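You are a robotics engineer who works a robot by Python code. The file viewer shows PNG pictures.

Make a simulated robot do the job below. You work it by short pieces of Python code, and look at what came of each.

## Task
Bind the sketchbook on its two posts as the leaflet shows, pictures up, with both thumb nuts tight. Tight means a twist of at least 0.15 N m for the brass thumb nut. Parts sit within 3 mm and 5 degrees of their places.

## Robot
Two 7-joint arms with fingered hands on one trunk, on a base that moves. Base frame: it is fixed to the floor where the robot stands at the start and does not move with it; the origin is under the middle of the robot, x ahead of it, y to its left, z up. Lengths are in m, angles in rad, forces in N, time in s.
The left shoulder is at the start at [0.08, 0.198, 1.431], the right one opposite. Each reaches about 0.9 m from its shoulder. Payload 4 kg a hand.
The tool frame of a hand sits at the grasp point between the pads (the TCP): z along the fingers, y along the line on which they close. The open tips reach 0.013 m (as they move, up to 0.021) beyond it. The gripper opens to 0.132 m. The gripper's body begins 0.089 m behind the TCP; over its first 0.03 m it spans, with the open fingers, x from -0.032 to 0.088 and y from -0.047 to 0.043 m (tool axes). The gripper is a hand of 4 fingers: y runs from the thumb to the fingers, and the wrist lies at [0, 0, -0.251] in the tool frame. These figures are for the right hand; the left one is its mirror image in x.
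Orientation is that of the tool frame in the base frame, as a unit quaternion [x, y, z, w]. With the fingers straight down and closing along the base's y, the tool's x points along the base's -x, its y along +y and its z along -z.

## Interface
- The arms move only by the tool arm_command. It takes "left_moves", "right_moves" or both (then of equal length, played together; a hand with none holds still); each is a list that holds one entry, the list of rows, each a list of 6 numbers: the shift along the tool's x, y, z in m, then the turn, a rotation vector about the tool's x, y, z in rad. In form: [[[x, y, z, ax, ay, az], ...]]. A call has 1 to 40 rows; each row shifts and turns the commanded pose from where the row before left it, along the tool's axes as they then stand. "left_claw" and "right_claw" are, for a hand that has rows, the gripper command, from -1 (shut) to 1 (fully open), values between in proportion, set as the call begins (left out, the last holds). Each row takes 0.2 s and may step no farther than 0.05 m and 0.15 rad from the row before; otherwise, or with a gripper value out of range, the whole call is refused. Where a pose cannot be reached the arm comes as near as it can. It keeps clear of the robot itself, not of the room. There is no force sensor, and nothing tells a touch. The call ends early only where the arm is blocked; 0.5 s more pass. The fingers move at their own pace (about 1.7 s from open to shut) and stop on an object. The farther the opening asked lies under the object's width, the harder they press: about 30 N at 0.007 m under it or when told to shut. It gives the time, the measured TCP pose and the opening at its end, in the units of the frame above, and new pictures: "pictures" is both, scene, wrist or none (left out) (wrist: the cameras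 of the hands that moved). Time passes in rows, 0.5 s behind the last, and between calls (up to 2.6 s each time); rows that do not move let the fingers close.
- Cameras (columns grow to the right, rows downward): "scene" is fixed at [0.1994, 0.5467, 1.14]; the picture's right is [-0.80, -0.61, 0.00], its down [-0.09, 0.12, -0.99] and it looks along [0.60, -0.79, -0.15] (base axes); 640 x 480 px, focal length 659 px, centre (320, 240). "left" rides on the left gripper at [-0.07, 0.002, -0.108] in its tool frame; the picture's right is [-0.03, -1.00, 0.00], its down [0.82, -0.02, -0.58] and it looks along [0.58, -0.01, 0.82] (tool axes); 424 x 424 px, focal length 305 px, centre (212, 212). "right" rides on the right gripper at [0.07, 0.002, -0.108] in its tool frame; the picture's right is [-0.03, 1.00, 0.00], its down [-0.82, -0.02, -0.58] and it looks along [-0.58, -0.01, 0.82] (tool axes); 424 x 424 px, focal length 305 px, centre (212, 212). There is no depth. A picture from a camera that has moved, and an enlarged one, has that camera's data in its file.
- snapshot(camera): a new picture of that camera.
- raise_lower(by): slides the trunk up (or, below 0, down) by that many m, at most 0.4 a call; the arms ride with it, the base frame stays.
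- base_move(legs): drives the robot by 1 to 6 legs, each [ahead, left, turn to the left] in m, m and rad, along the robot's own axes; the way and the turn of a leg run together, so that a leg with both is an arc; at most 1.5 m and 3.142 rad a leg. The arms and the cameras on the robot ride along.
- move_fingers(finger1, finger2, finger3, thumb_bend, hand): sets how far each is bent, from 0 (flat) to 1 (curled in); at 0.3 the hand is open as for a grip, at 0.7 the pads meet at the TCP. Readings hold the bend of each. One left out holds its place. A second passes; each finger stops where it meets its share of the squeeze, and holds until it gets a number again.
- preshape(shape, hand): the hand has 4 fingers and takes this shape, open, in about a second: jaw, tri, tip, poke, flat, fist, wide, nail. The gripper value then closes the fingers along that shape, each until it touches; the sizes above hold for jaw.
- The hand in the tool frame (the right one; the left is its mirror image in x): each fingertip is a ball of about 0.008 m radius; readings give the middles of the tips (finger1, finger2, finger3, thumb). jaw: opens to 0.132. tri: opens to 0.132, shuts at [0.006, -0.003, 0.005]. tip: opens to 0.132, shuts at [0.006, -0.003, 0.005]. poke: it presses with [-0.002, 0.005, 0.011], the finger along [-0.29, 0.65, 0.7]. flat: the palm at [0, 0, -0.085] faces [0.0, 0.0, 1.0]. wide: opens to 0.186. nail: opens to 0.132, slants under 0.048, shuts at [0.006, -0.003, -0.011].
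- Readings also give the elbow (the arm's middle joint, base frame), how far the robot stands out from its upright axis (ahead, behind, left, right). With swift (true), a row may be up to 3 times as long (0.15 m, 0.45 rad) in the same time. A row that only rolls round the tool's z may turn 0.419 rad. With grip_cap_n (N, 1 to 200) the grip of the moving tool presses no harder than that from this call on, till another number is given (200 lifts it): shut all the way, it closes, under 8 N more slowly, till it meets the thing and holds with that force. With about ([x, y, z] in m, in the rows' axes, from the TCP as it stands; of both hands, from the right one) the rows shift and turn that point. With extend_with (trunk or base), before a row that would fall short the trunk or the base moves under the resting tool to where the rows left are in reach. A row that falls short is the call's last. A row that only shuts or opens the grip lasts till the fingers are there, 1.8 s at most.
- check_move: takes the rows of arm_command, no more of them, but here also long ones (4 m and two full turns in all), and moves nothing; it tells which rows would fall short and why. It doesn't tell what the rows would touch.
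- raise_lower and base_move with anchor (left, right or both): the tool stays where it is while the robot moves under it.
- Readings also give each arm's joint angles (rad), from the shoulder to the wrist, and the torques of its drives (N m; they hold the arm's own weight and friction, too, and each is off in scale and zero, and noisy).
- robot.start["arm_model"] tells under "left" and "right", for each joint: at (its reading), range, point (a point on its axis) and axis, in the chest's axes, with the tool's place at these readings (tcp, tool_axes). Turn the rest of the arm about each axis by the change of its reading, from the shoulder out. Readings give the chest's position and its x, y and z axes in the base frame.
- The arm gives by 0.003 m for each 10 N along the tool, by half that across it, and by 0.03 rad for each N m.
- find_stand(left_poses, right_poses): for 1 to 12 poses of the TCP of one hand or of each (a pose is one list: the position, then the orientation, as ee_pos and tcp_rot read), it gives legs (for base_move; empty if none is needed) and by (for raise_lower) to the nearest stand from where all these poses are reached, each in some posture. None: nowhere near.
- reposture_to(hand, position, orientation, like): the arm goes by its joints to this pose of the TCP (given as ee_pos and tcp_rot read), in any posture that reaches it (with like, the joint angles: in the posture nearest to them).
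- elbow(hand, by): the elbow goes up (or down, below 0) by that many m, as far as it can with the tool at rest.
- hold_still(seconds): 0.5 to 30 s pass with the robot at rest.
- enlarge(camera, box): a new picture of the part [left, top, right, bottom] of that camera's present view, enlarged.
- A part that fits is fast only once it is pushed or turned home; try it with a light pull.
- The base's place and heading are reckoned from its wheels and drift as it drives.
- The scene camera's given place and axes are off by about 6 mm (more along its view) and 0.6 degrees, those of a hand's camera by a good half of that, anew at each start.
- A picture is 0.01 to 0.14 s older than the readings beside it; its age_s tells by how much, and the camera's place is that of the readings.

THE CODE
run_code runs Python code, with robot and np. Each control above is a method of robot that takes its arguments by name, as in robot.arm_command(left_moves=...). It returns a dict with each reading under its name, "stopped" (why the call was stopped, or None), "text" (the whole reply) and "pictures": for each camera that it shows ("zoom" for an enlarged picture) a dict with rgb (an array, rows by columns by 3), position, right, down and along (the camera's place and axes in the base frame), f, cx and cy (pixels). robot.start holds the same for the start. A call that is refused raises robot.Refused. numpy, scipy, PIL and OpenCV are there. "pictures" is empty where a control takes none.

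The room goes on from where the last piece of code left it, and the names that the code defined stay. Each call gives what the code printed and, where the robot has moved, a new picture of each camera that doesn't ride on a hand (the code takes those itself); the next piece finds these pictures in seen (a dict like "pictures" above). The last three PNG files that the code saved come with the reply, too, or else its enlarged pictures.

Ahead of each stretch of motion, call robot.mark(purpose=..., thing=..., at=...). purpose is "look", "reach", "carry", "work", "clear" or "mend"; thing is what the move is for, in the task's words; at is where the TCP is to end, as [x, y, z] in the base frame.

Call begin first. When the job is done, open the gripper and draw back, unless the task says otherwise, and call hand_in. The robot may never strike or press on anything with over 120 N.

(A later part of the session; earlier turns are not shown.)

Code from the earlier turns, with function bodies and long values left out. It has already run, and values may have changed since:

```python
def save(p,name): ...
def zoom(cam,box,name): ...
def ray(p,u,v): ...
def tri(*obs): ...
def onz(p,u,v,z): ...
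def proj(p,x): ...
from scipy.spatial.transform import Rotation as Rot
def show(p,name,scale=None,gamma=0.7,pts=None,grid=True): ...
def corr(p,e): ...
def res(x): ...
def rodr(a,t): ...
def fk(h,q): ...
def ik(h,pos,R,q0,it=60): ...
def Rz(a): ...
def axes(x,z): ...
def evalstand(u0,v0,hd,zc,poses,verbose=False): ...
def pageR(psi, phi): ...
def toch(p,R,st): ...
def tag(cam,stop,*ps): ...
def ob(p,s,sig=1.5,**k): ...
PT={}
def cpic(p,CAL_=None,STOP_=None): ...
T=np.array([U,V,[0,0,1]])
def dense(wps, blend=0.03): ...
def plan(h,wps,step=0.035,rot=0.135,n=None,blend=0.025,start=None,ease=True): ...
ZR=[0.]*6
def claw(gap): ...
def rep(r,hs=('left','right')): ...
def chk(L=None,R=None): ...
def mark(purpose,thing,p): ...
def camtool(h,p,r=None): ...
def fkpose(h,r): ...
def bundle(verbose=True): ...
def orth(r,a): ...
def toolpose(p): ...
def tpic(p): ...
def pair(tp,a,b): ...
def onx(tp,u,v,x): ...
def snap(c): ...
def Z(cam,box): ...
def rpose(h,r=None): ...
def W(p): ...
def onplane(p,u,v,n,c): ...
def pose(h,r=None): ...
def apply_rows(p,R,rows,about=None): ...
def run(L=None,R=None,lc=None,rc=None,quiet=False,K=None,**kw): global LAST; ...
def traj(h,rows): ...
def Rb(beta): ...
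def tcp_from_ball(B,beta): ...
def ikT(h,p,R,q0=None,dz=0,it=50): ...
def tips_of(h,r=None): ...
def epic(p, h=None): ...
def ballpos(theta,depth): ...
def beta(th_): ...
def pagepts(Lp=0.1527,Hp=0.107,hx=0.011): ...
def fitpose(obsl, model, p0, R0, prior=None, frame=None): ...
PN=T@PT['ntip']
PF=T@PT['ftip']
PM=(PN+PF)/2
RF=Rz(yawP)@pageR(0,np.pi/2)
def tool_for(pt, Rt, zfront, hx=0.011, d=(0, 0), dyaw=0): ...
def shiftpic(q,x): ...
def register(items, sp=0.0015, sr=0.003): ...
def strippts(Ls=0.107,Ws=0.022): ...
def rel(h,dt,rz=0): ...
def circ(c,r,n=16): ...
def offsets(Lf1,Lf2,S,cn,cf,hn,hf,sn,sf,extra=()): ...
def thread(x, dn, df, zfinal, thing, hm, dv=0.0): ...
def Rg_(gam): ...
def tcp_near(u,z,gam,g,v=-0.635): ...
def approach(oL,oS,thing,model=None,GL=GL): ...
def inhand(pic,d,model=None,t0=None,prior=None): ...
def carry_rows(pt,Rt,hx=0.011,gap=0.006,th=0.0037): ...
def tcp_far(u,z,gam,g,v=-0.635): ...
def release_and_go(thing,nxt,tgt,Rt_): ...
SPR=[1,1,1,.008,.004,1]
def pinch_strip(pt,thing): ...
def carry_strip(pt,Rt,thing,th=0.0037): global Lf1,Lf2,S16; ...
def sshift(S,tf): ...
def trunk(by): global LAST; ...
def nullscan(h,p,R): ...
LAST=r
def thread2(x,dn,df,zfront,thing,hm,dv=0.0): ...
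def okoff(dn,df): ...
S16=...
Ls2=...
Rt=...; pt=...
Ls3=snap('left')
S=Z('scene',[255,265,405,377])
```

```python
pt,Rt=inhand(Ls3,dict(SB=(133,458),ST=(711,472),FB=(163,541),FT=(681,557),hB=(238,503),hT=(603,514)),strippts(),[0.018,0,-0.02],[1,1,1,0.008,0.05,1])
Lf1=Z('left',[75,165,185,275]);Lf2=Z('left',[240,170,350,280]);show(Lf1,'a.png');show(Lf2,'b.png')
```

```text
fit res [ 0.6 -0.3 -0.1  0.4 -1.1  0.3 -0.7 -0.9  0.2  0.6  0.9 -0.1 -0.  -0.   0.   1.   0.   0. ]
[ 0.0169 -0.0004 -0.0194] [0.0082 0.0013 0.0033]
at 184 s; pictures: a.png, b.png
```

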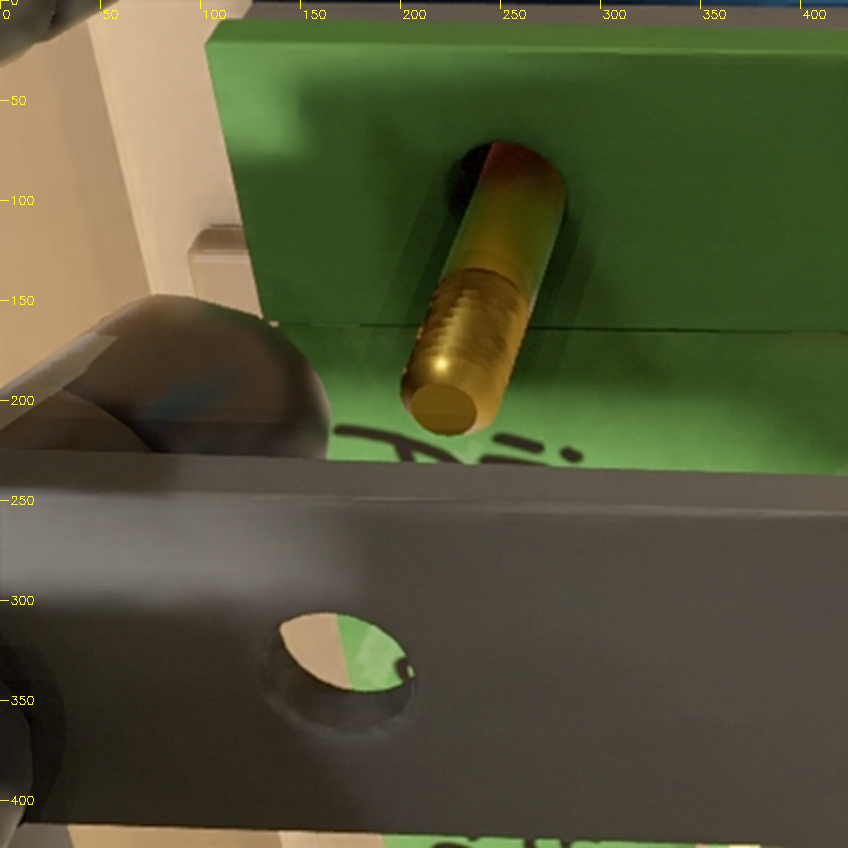

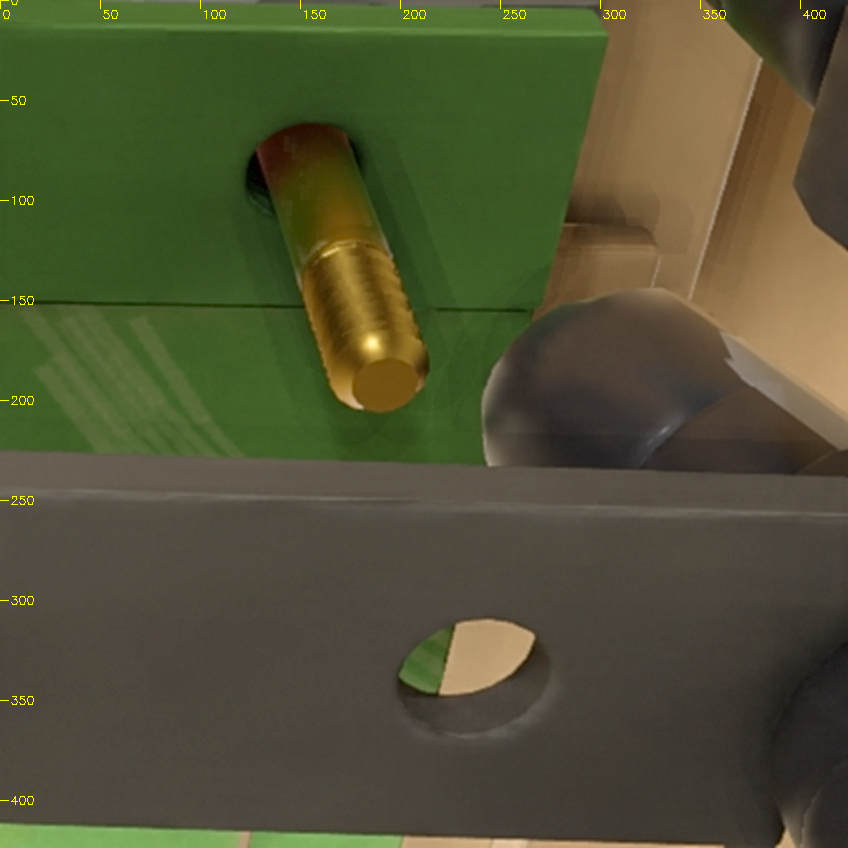

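```python
def offs2(Lf1,Lf2,S,tn,tf,hn,hf,sn,sf):
    e1,e2=epic(Lf1),epic(Lf2)
    x=register([(e1,2,PT['ntip'],tn),(e2,2,PT['ftip'],tf)],sp=0.003)
    cS=cpic(S);e1,e2=shiftpic(e1,x),shiftpic(e2,x)
    a=tri((e1,hn[0]/2,hn[1]/2),(cS,sn[0]/1.5,sn[1]/1.5));b=tri((e2,hf[0]/2,hf[1]/2),(cS,sf[0]/1.5,sf[1]/1.5))
    dn,df=T@a[0]-PN,T@b[0]-PF
    print('near hole - post',(dn*1e3).round(1),a[1],'far',(df*1e3).round(1),b[1])
    return x,dn,df,e1,e2
Sx=sshift(S16,(243,221))
print(proj(cpic(Sx),PT['ntip'])*1.5)
x,dn,df,e1,e2=offs2(Lf1,Lf2,Sx,(443,409),(385,385),(342,672),(474,678),(695,115),(246,67))
# purely from the hand camera
tn=fitpose if False else None
p_,R_=pose('left');print(p_+R_@pt-PM)
```

```text
scene shift px [3.7983 1.4491]
[691.296  266.2679]
  reg shift mm [ 0.8 -0.5 -0.6] mrad [-0.  -2.5 -3.1] res [ 0.1 -1.6 -0.1  1.6]
near hole - post [-0.2  0.2 23.4] [0.0002, 0.0002] far [-0.6  0.1 24.6] [0.0, 0.0]
[-0.0008  0.0006  0.0241]
at 184 s; pictures: none, as the robot has not moved
```

```python
p_,R_=pose('left');tgt=p_+[0.0003,-0.0001,-0.0141]
mark('carry','fourth spacer strip',tgt)
r=run(plan('left',[(tgt,R_)],step=0.007))
Lf1=Z('left',[65,175,175,285]);Lf2=Z('left',[245,180,355,290]);show(Lf1,'a.png');show(Lf2,'b.png');S16=Z('scene',[270,305,390,395]);show(S16,'c.png')
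```

```text
t 185.3 stopped None chest z 1.3778
  left est [ 0.5925 -0.2721  0.8827] read-cmd mm [-0.8  0.8 -0.5] mrad [-5.  0.  1.] fk-cmd [-2.1  1.7  1.6] gap 0.0863 q [-0.44 -0.36  0.49  1.82  2.15  2.52 -0.35]
at 185 s; pictures: scene, a.png, b.png, c.png
```

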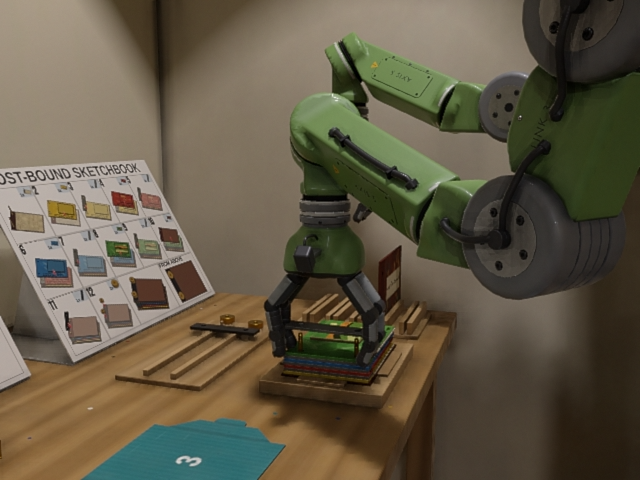

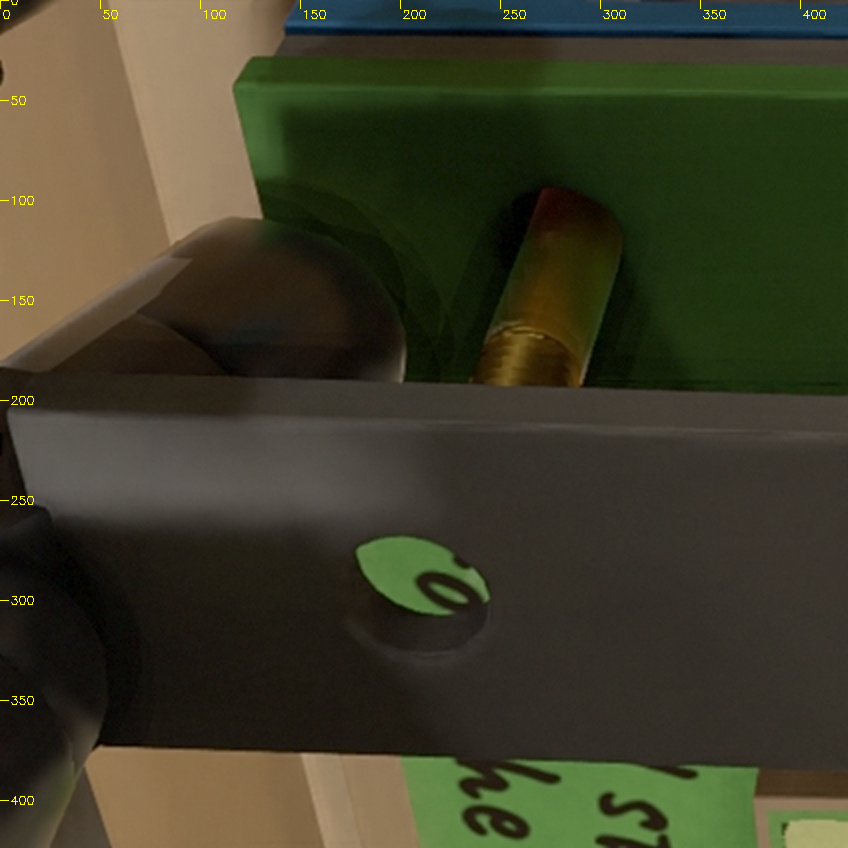

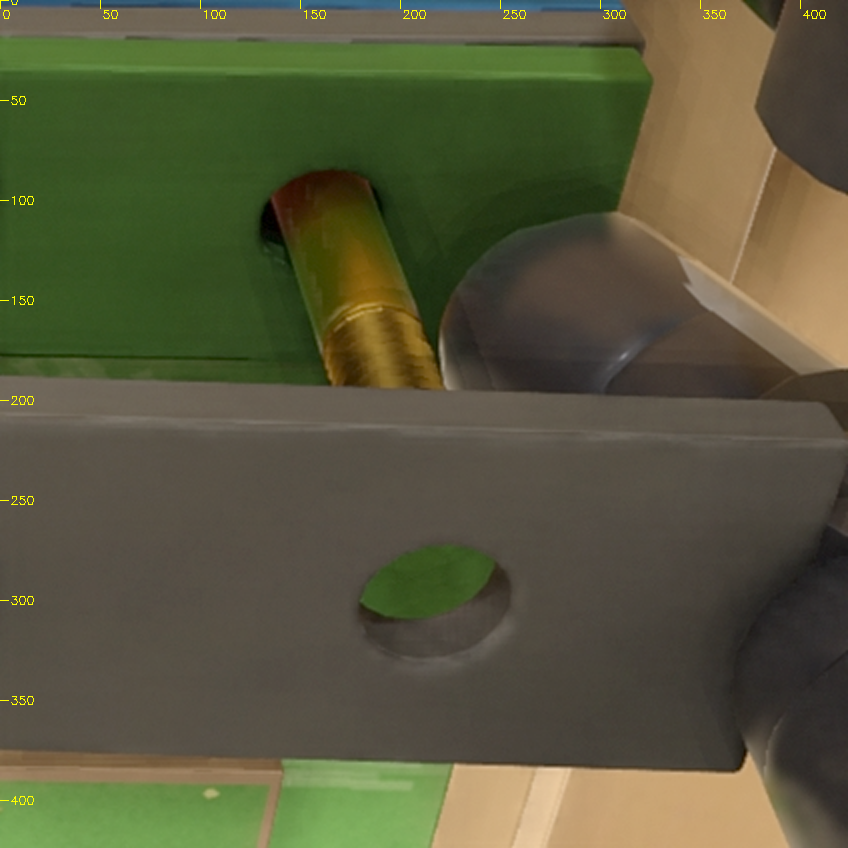

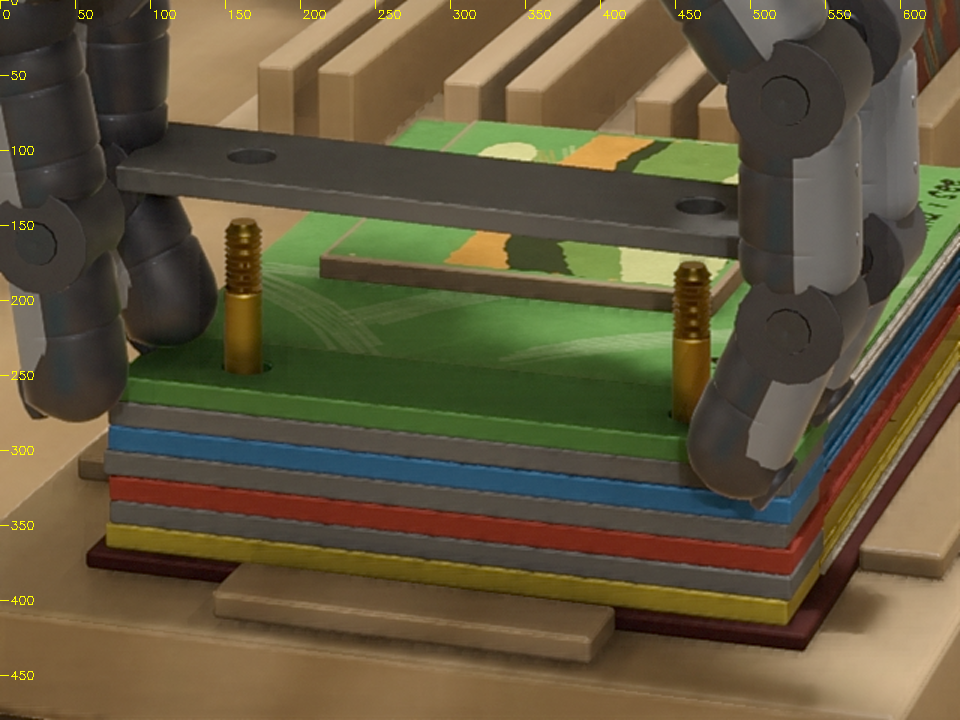

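```python
gN=onz(e1,207/2,46/2,0.8684);gF=onz(e2,607/2,36/2,0.8684);print(gN,gF,T@gN,T@gF)
PT['gN'],PT['gF']=gN,gF
def offs3(Lf1,Lf2,S,refs,hn,hf,sn,sf):
    e1,e2=epic(Lf1),epic(Lf2)
    x=register([((e1,e2)[i],2,X,uv) for i,X,uv in refs],sp=0.003)
    cS=cpic(S);e1,e2=shiftpic(e1,x),shiftpic(e2,x)
    a=tri((e1,hn[0]/2,hn[1]/2),(cS,sn[0]/1.5,sn[1]/1.5));b=tri((e2,hf[0]/2,hf[1]/2),(cS,sf[0]/1.5,sf[1]/1.5))
    dn,df=T@a[0]-PN,T@b[0]-PF
    print('near hole - post',(dn*1e3).round(1),a[1],'far',(df*1e3).round(1),b[1])
    return x,dn,df,e1,e2
x,dn,df,e1b,e2b=offs3(Lf1,Lf2,sshift(S16,(243,221)),[(0,gN,(234,90)),(1,gF,(652,79))],(419,595),(436,601),(701,205),(252,156))
```

```text
[ 0.5998 -0.0908  0.8684] [ 0.7021 -0.0561  0.8684] [ 0.5388 -0.2787  0.8684] [ 0.6469 -0.2786  0.8684]
scene shift px [3.7983 1.4491]
  reg shift mm [-0.3  0.  -0.5] mrad [ 0.  -1.8 -3.1] res [ 0. -1. -0.  1.]
near hole - post [-1.3  1.   9.7] [0.0004, 0.0004] far [-1.9  1.2 10.9] [0.0, 0.0]
at 185 s; pictures: none, as the robot has not moved
```

```python
p_,R_=pose('left');tgt=p_+[0.0014,-0.001,0]
r=run(plan('left',[(tgt,R_)],ease=False))
Lf1=Z('left',[65,175,175,285]);Lf2=Z('left',[245,180,355,290]);show(Lf1,'a.png');show(Lf2,'b.png');S16=Z('scene',[270,305,390,395]);show(S16,'c.png')
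```

```text
t 186.0 stopped None chest z 1.3777
  left est [ 0.5936 -0.2732  0.8826] read-cmd mm [-1.  -0.3 -0.2] mrad [-4.  0.  1.] fk-cmd [-2.4  1.1  1.5] gap 0.0862 q [-0.44 -0.36  0.49  1.81  2.15  2.52 -0.35]
at 186 s; pictures: scene, a.png, b.png, c.png
```

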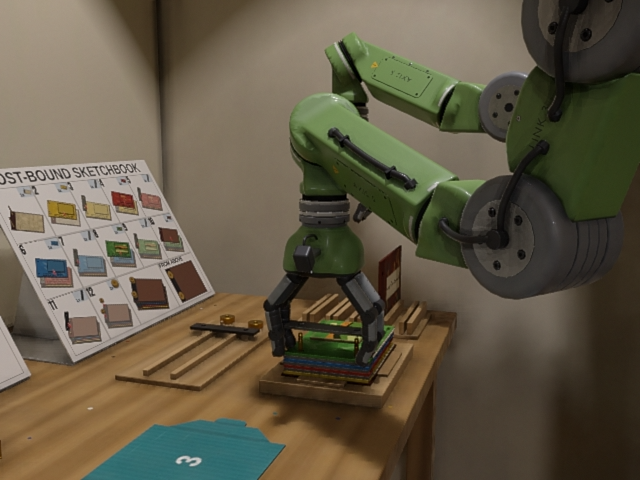

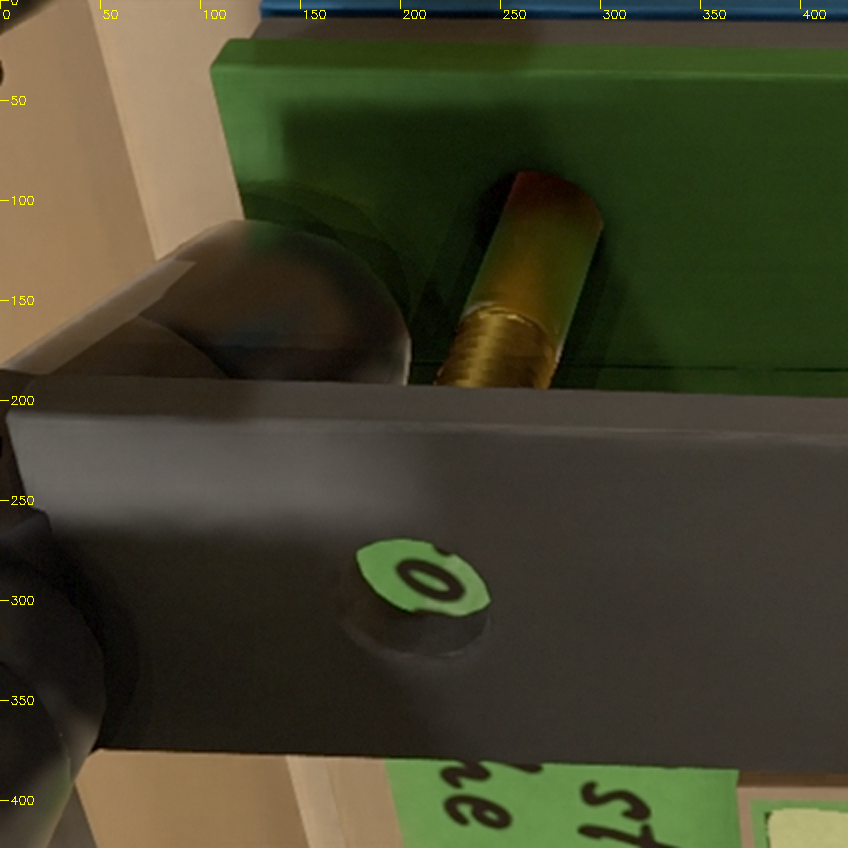

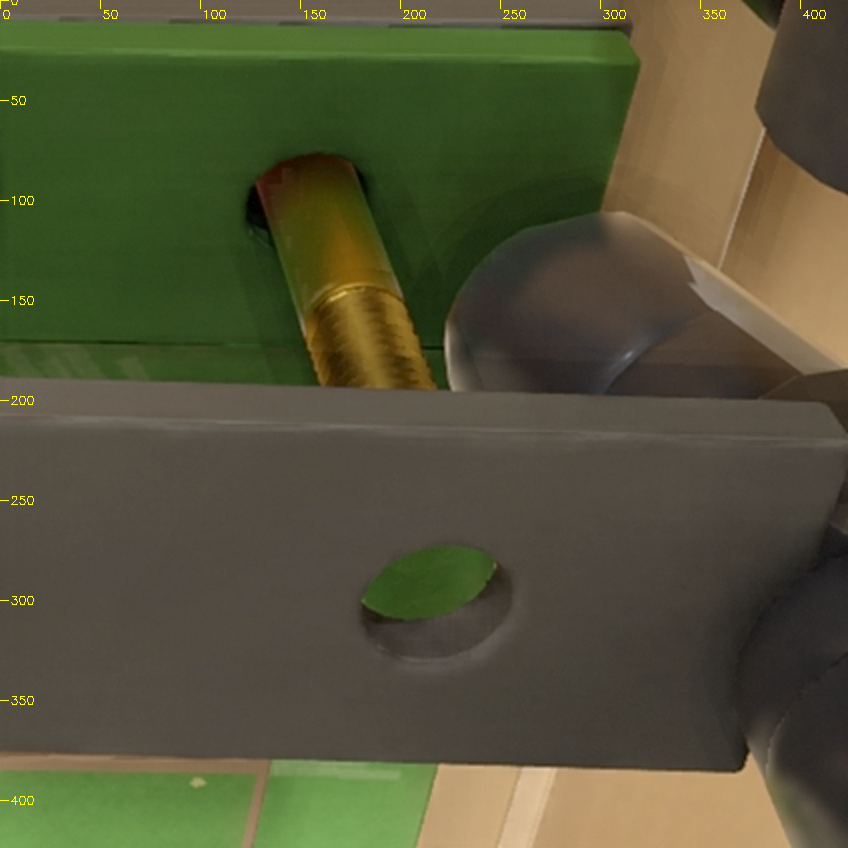

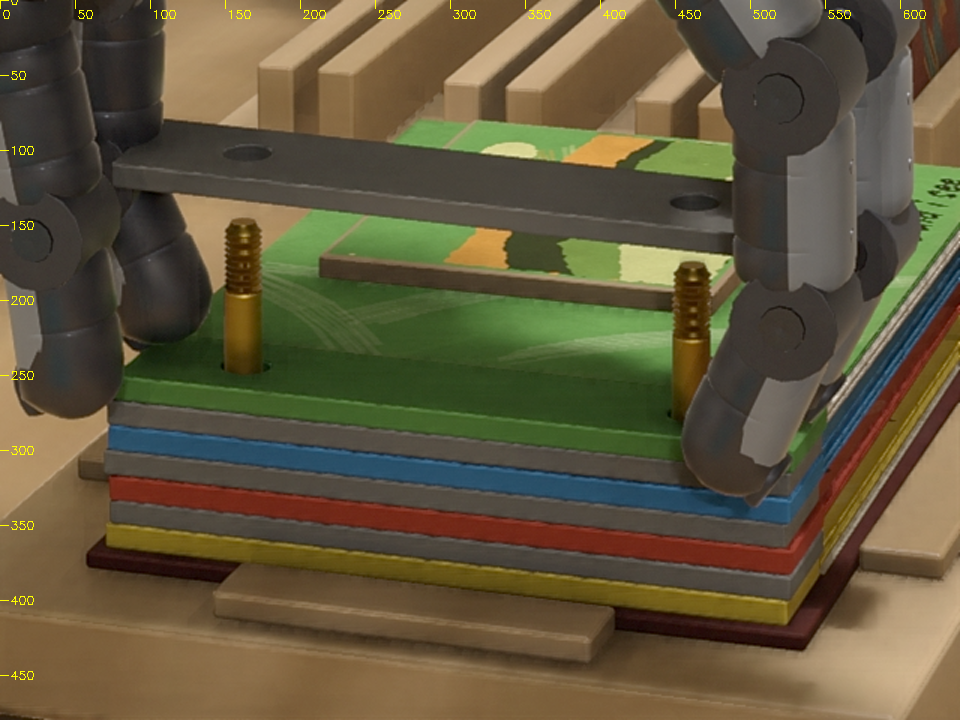

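```python
x,dn,df,e1b,e2b=offs3(Lf1,Lf2,sshift(S16,(243,221)),[(0,gN,(211,70)),(1,gF,(639,63))],(419,598),(437,603),(694,202),(248,152))
```

```text
scene shift px [3.7983 1.4491]
  reg shift mm [-0.4 -0.1 -0.5] mrad [ 0.  -1.2 -2.1] res [ 0.  -0.7 -0.   0.7]
near hole - post [-0.  -0.2  9.8] [0.0003, 0.0003] far [-0.8  0.1 11.2] [0.0, 0.0]
at 186 s; pictures: none, as the robot has not moved
```

```python
mark('clear','fourth spacer strip',pose('left')[0])
r=run([ZR,ZR],lc=claw(0.124))
S=Z('scene',[270,305,390,395]);show(S,'c.png');Ls4=snap('left');show(Ls4,'a.png')
```

```text
t 187.1 stopped None chest z 1.3777
  left est [ 0.5934 -0.2733  0.8825] read-cmd mm [-0.8 -0.3 -0.4] mrad [-3.  0.  1.] fk-cmd [-1.2  0.5  2.1] gap 0.1235 q [-0.44 -0.36  0.49  1.81  2.15  2.52 -0.35]
at 187 s; pictures: scene, c.png, a.png
```

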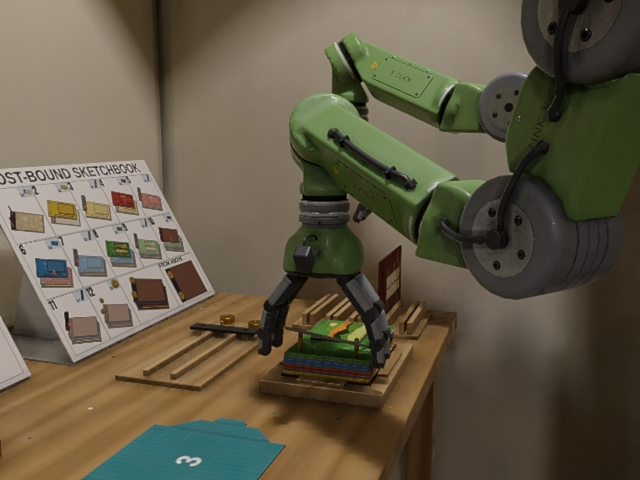

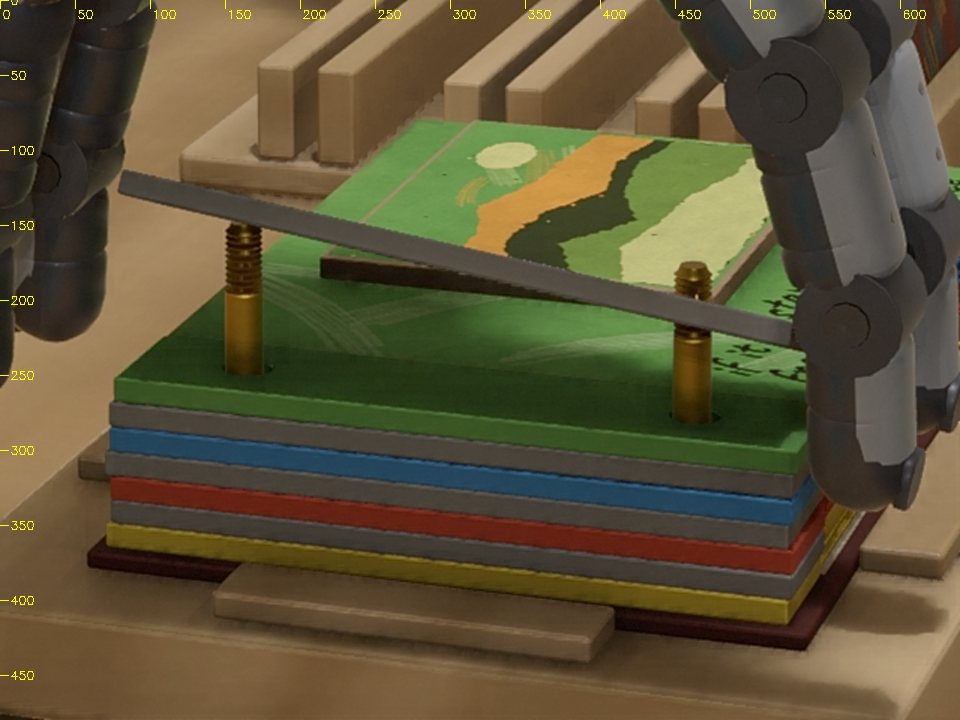

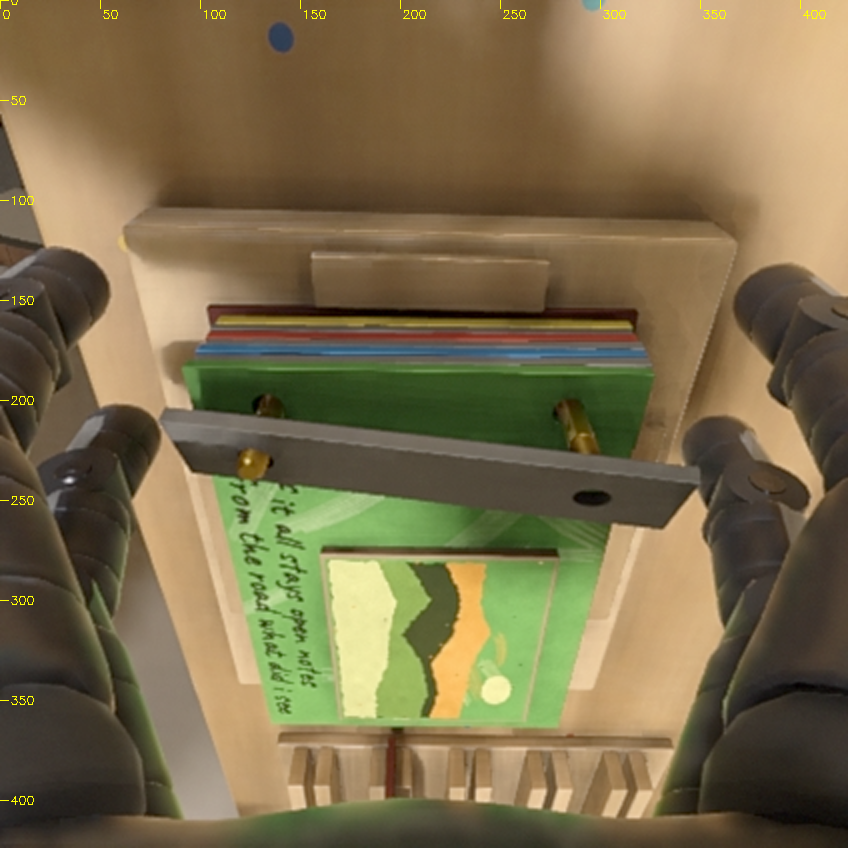

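```python
S=Z('scene',[270,305,390,395]);show(S,'c.png');Ls4=snap('left');show(Ls4,'a.png');Lf2=Z('left',[255,185,365,295]);show(Lf2,'b.png')
```

```text
at 187 s; pictures: c.png, a.png, b.png
```

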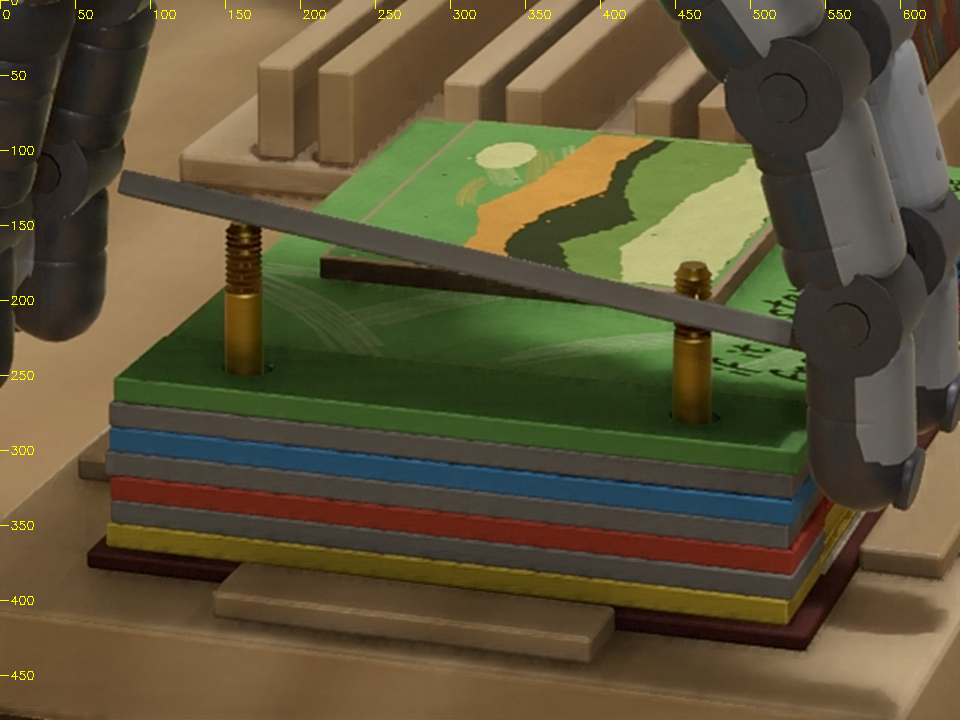

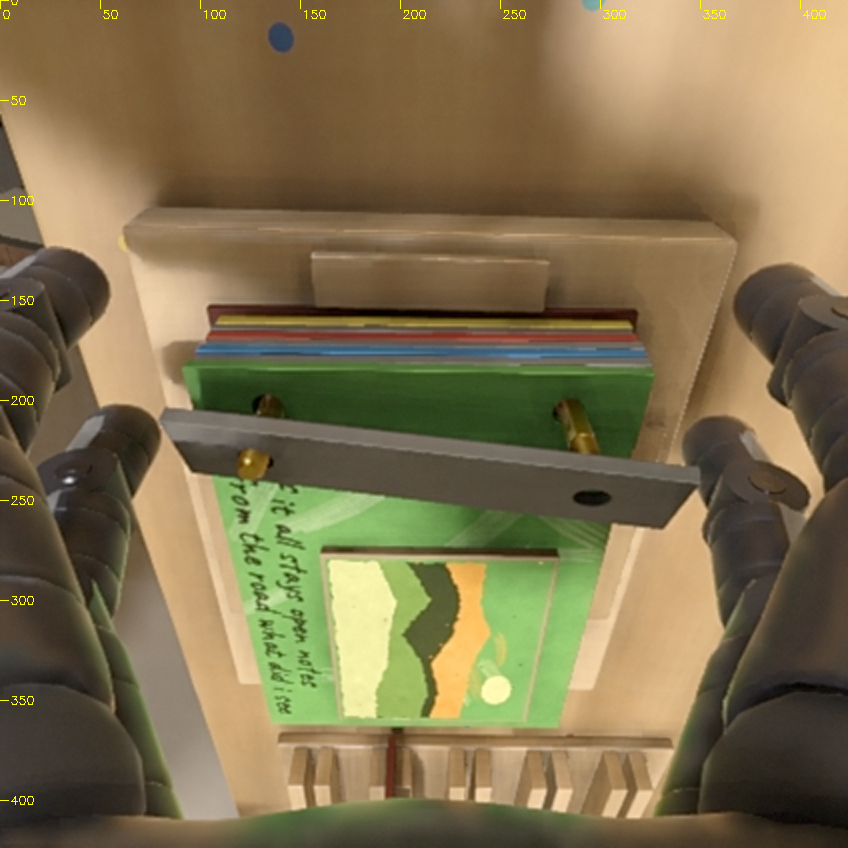

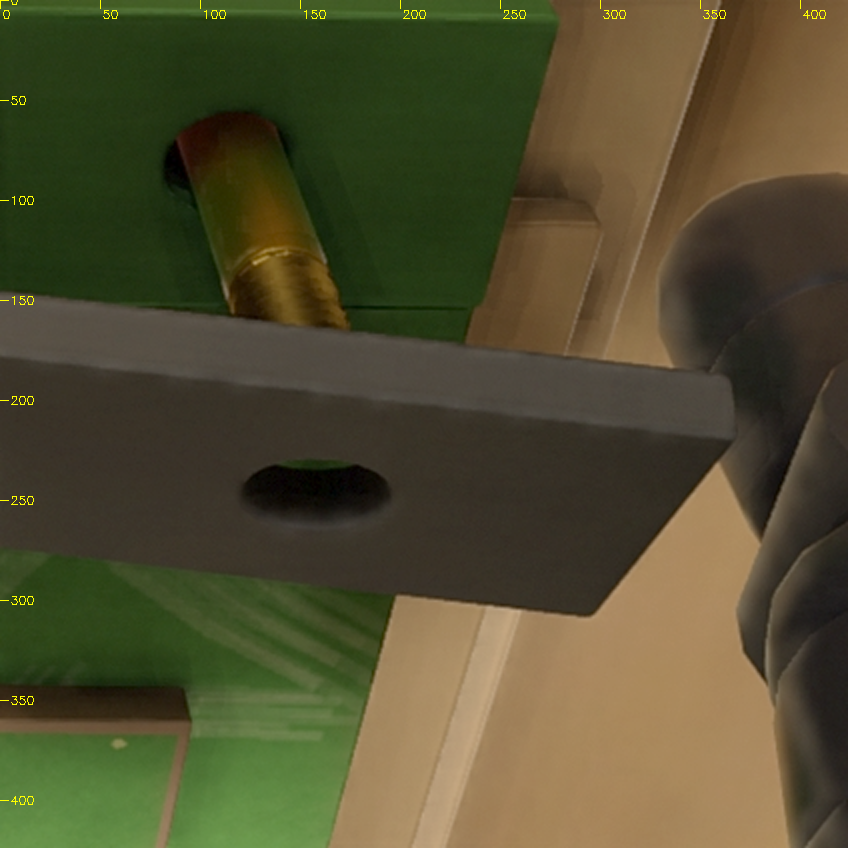

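```python
Lse=shiftpic(epic(Ls4),x);Lf2e=shiftpic(epic(Lf2),x);Sx=cpic(sshift(S,(243,221)))
ps,Rs=fitpose([(Lse,2,dict(SB=(161,421),ST=(699,485),FB=(190,472),FT=(665,528),hT=(592,497))),(Lf2e,2,dict(ST=(735,437),FT=(593,616),hT=(316,494))),(Sx,1.5,dict(ST=(122,171)))],strippts(),PM+[0,0,0.002],RF)
print(ps-PM,Rot.from_matrix(Rs@RF.T).as_rotvec())
for n,v in strippts().items(): print(n,ps+Rs@np.array(v), (ps+Rs@(np.array(v)+[0,0,0.0037])))
print(PN,PF,RF,pose('left'))
```

```text
scene shift px [3.7983 1.4491]
  fit res [-0.5  0.1  0.7 -1.   2.1  0.7 -1.1  0.9  0.7  0.5 -0.3 -0.8 -2.   0.1  2.6 -0.5  2.  -1.8]
[-0.0003 -0.0017 -0.0016] [ 0.3738 -0.1237 -0.0037]
ST [ 0.6461 -0.2826  0.9011] [ 0.6457 -0.2839  0.9045]
SB [ 0.5399 -0.2797  0.8883] [ 0.5395 -0.281   0.8917]
FT [ 0.6465 -0.303   0.8931] [ 0.6461 -0.3044  0.8965]
FB [ 0.5403 -0.3001  0.8803] [ 0.5399 -0.3015  0.8837]
hT [ 0.6289 -0.2923  0.895 ] [ 0.6284 -0.2937  0.8984]
hB [ 0.5576 -0.2904  0.8864] [ 0.5572 -0.2917  0.8898]
[ 0.5578 -0.2896  0.8922] [ 0.6294 -0.2897  0.8923] [[-0.0008  1.     -0.    ]
 [-1.     -0.0008  0.    ]
 [ 0.      0.      1.    ]] (array([ 0.5934, -0.2733,  0.8825]), array([[ 0.0006, -1.0001, -0.0025],
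       [-1.    , -0.0006, -0.0047],
       [ 0.0046,  0.0025, -1.    ]]))
at 187 s; pictures: none, as the robot has not moved
```

```python
Lf1=Z('left',[65,170,175,280]);show(Lf1,'a.png')
S2=Z('scene',[278,315,338,360]);show(S2,'b.png');S3=Z('scene',[328,325,388,370]);show(S3,'c.png')
```

```text
at 187 s; pictures: a.png, b.png, c.png
```

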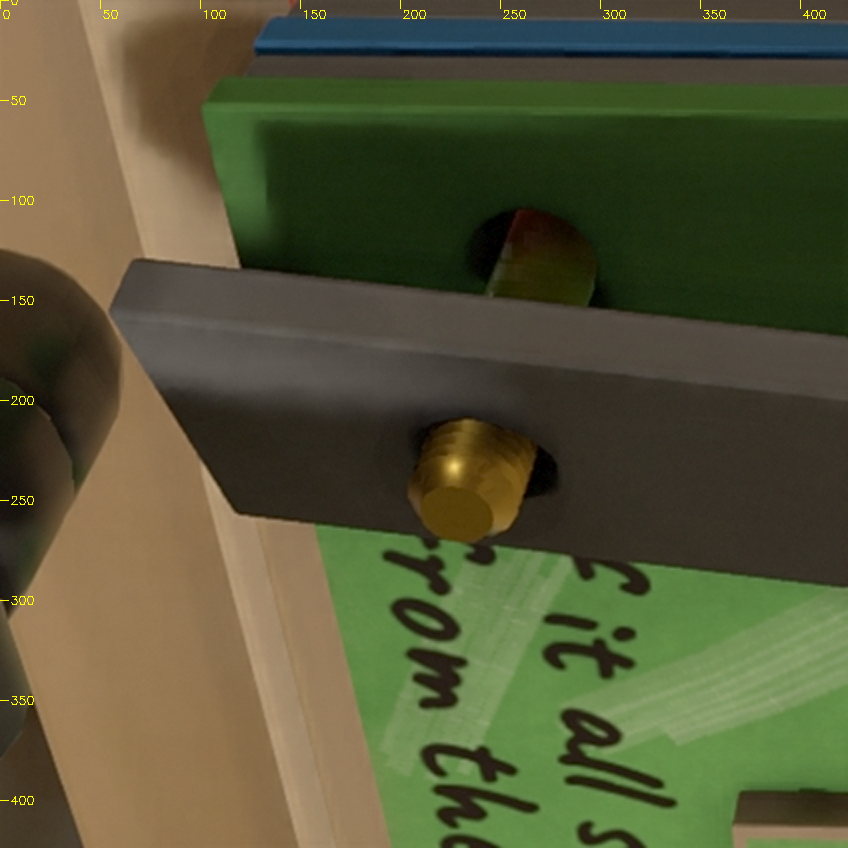

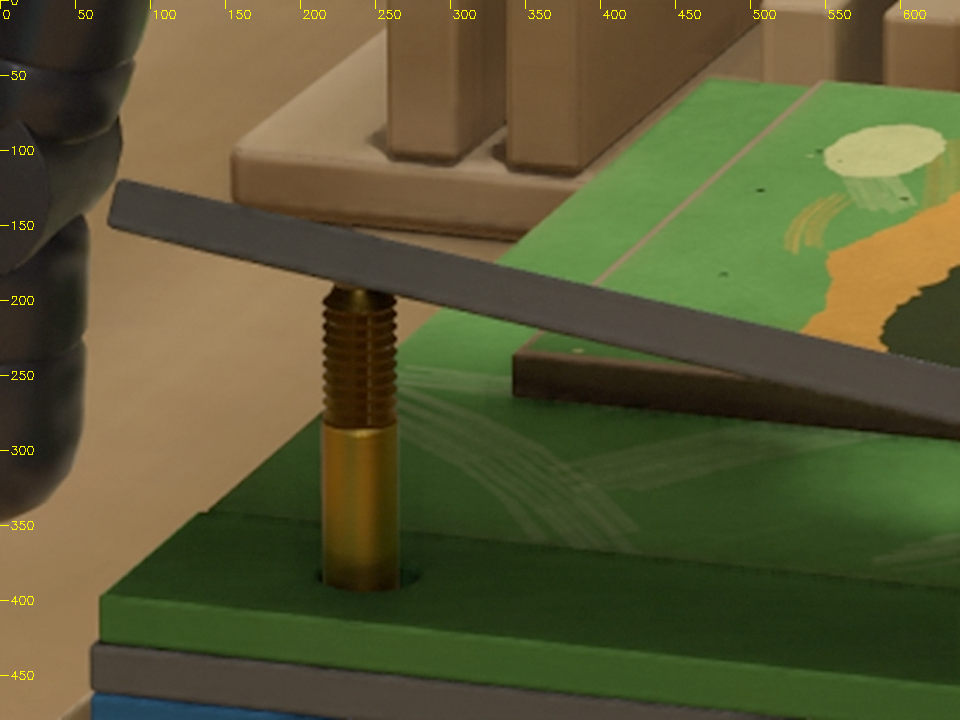

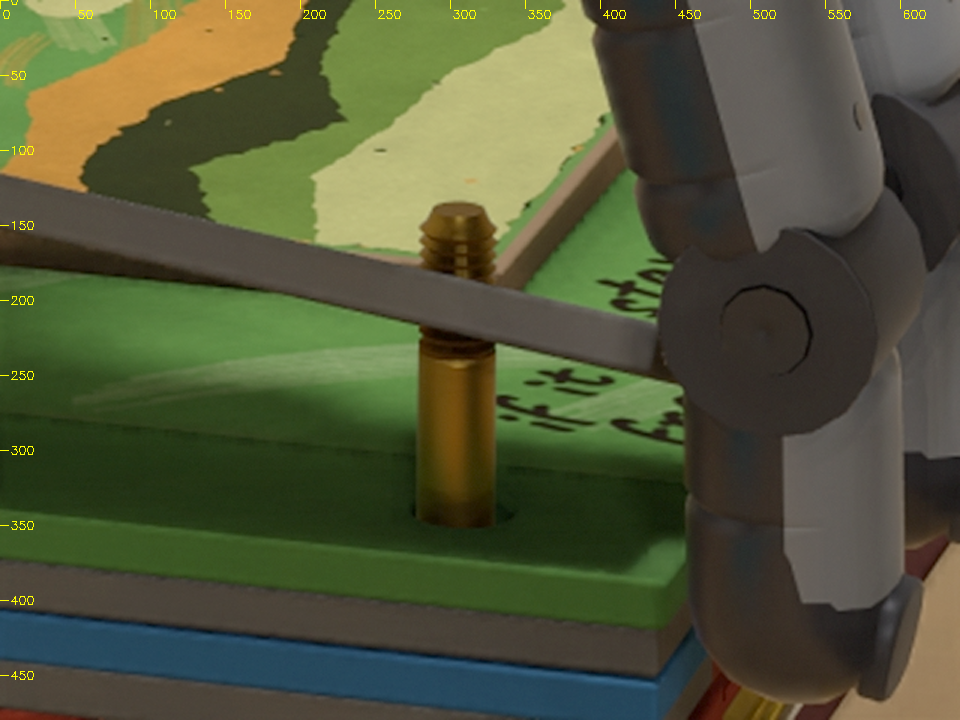

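```python
def sshift2(Sz,Sref,tf):
    d=(np.array(tf)/1.5-proj(cpic(Sref),PT['ftip']))/Sref['f']*Sz['f'];q=dict(Sz);q['cx']=Sz['cx']+d[0];q['cy']=Sz['cy']+d[1];return cpic(q)
e1c,e2c=epic(Lf1),epic(Lf2)
xx=register([(e1c,2,PT['ntip'],(455,514)),(e1c,2,gN,(202,105)),(e2c,2,gF,(558,29))],sp=0.003)
e1c,e2c=shiftpic(e1c,xx),shiftpic(e2c,xx);S2x=sshift2(S2,S,(243,221));S3x=sshift2(S3,S,(243,221))
print(proj(S2x,PT['ftip'])*1.5,proj(S3x,PT['ntip'])*1.5)
md={k:list(v) for k,v in strippts().items()}
for k in ['ST','SB','FT','FB']: md[k][1]=np.sign(md[k][1])*0.054
md['STb']=[-0.011,0.054,-0.0038];md['SBb']=[-0.011,-0.054,-0.0038]
ps,Rs=fitpose([(e1c,2,dict(SB=(108,311),SBb=(134,259),FB=(236,515))),(e2c,2,dict(ST=(736,437),STb=(729,374),FT=(593,617),hT=(316,494))),(S2x,1.5,dict(ST=(119,178),STb=(107,226)))],md,PM+[0,0,0.002],RF)
print(ps-PM,Rot.from_matrix(Rs@RF.T).as_rotvec())
for n in ['hT','hB']: print(n,ps+Rs@np.array(md[n])-(PF if n=='hT' else PN), ps+Rs@(np.array(md[n])-[0,0,0.0038])-(PF if n=='hT' else PN))
for n in ['ST','SB','FT','FB']: print(n,ps+Rs@np.array(md[n]))
```

```text
reg shift mm [-0.  -0.1 -0.7] mrad [-0.3 -0.9  0.2] res [-0.8 -0.4  0.7  0.4  0.2 -0. ]
[357.9045 282.0789] [454.5336 212.5634]
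  fit res [-1.2  1.5 -0.9 -1.6  2.3 -0.2 -0.6  0.7 -1.3 -1.2 -0.5  1.2 -1.5  0.4 -2.3 -0.3 -2.3 -0.1]
[-0.0002 -0.0021 -0.002 ] [ 0.3724 -0.1284  0.0044]
hT [-0.0004 -0.0028  0.0024] [ 0.0001 -0.0014 -0.0011]
hB [ 0.     -0.0014 -0.0065] [ 0.0005 -0.     -0.01  ]
ST [ 0.6467 -0.2825  0.901 ]
SB [ 0.5395 -0.2804  0.8874]
FT [ 0.6473 -0.303   0.893 ]
FB [ 0.5401 -0.3009  0.8794]
at 187 s; pictures: none, as the robot has not moved
```

```python
p_,R_=pose('left')
mark('mend','fourth spacer strip',[p_[0],-0.2685,0.9055])
r=run(plan('left',[([p_[0],-0.2700,0.921],R_)],step=0.02),quiet=True)
rows=[ZR,ZR]+plan('left',[([p_[0],-0.2685,0.915],R_),([p_[0],-0.2685,0.9055],R_)],step=0.004,blend=0.002)
r=run(rows,lc=claw(0.087))
S=Z('scene',[270,305,390,395]);show(S,'c.png')
```

```text
t 190.9 stopped None chest z 1.3802
  left est [ 0.5935 -0.2683  0.906 ] read-cmd mm [0.1 0.7 2. ] mrad [ -2. -10.   1.] fk-cmd [0.1 1.3 3.3] gap 0.0873 q [-0.42 -0.41  0.61  1.79  2.08  2.61 -0.44]
at 191 s; pictures: scene, c.png
```

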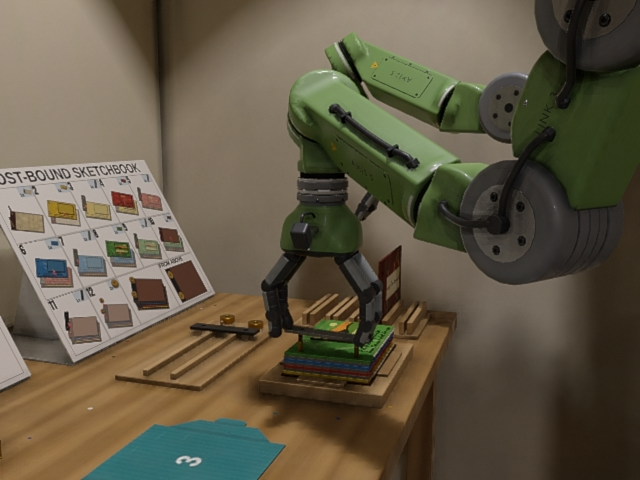

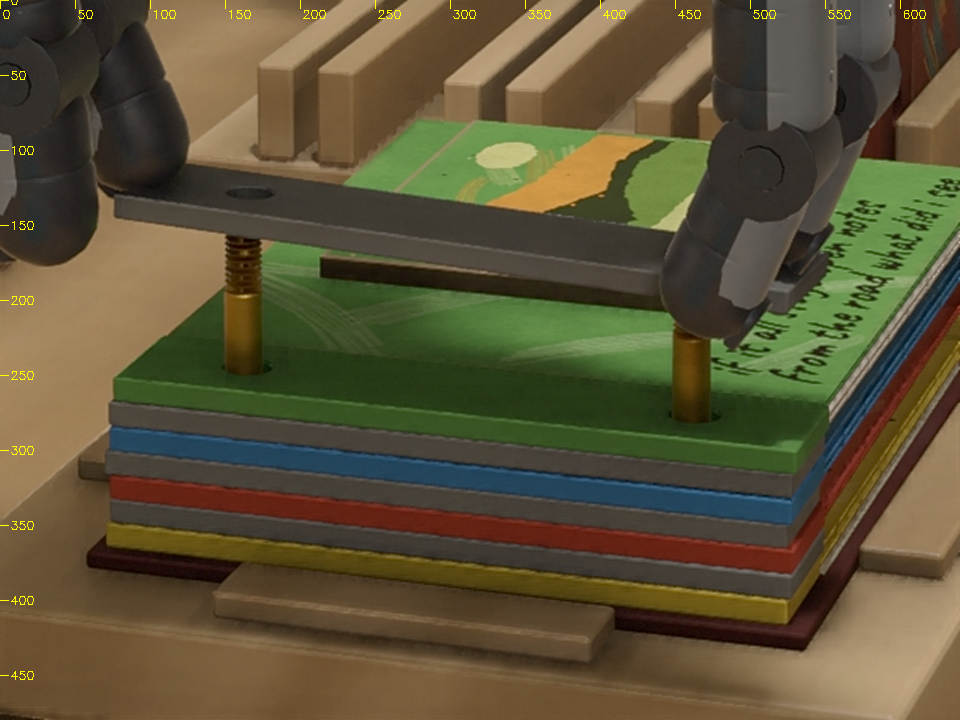

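```python
Lf1=Z('left',[80,140,200,260]);Lf2=Z('left',[230,145,350,265]);show(Lf1,'a.png');show(Lf2,'b.png');S=Z('scene',[270,305,390,395]);show(S,'c.png');print(LAST['left_fingertips'])
```

```text
[[-0.0177, 0.0508, 0.0042], [0.018, 0.0518, 0.0058], [0.0185, -0.0507, 0.0056], [-0.018, -0.0522, 0.006]]
at 191 s; pictures: a.png, b.png, c.png
```

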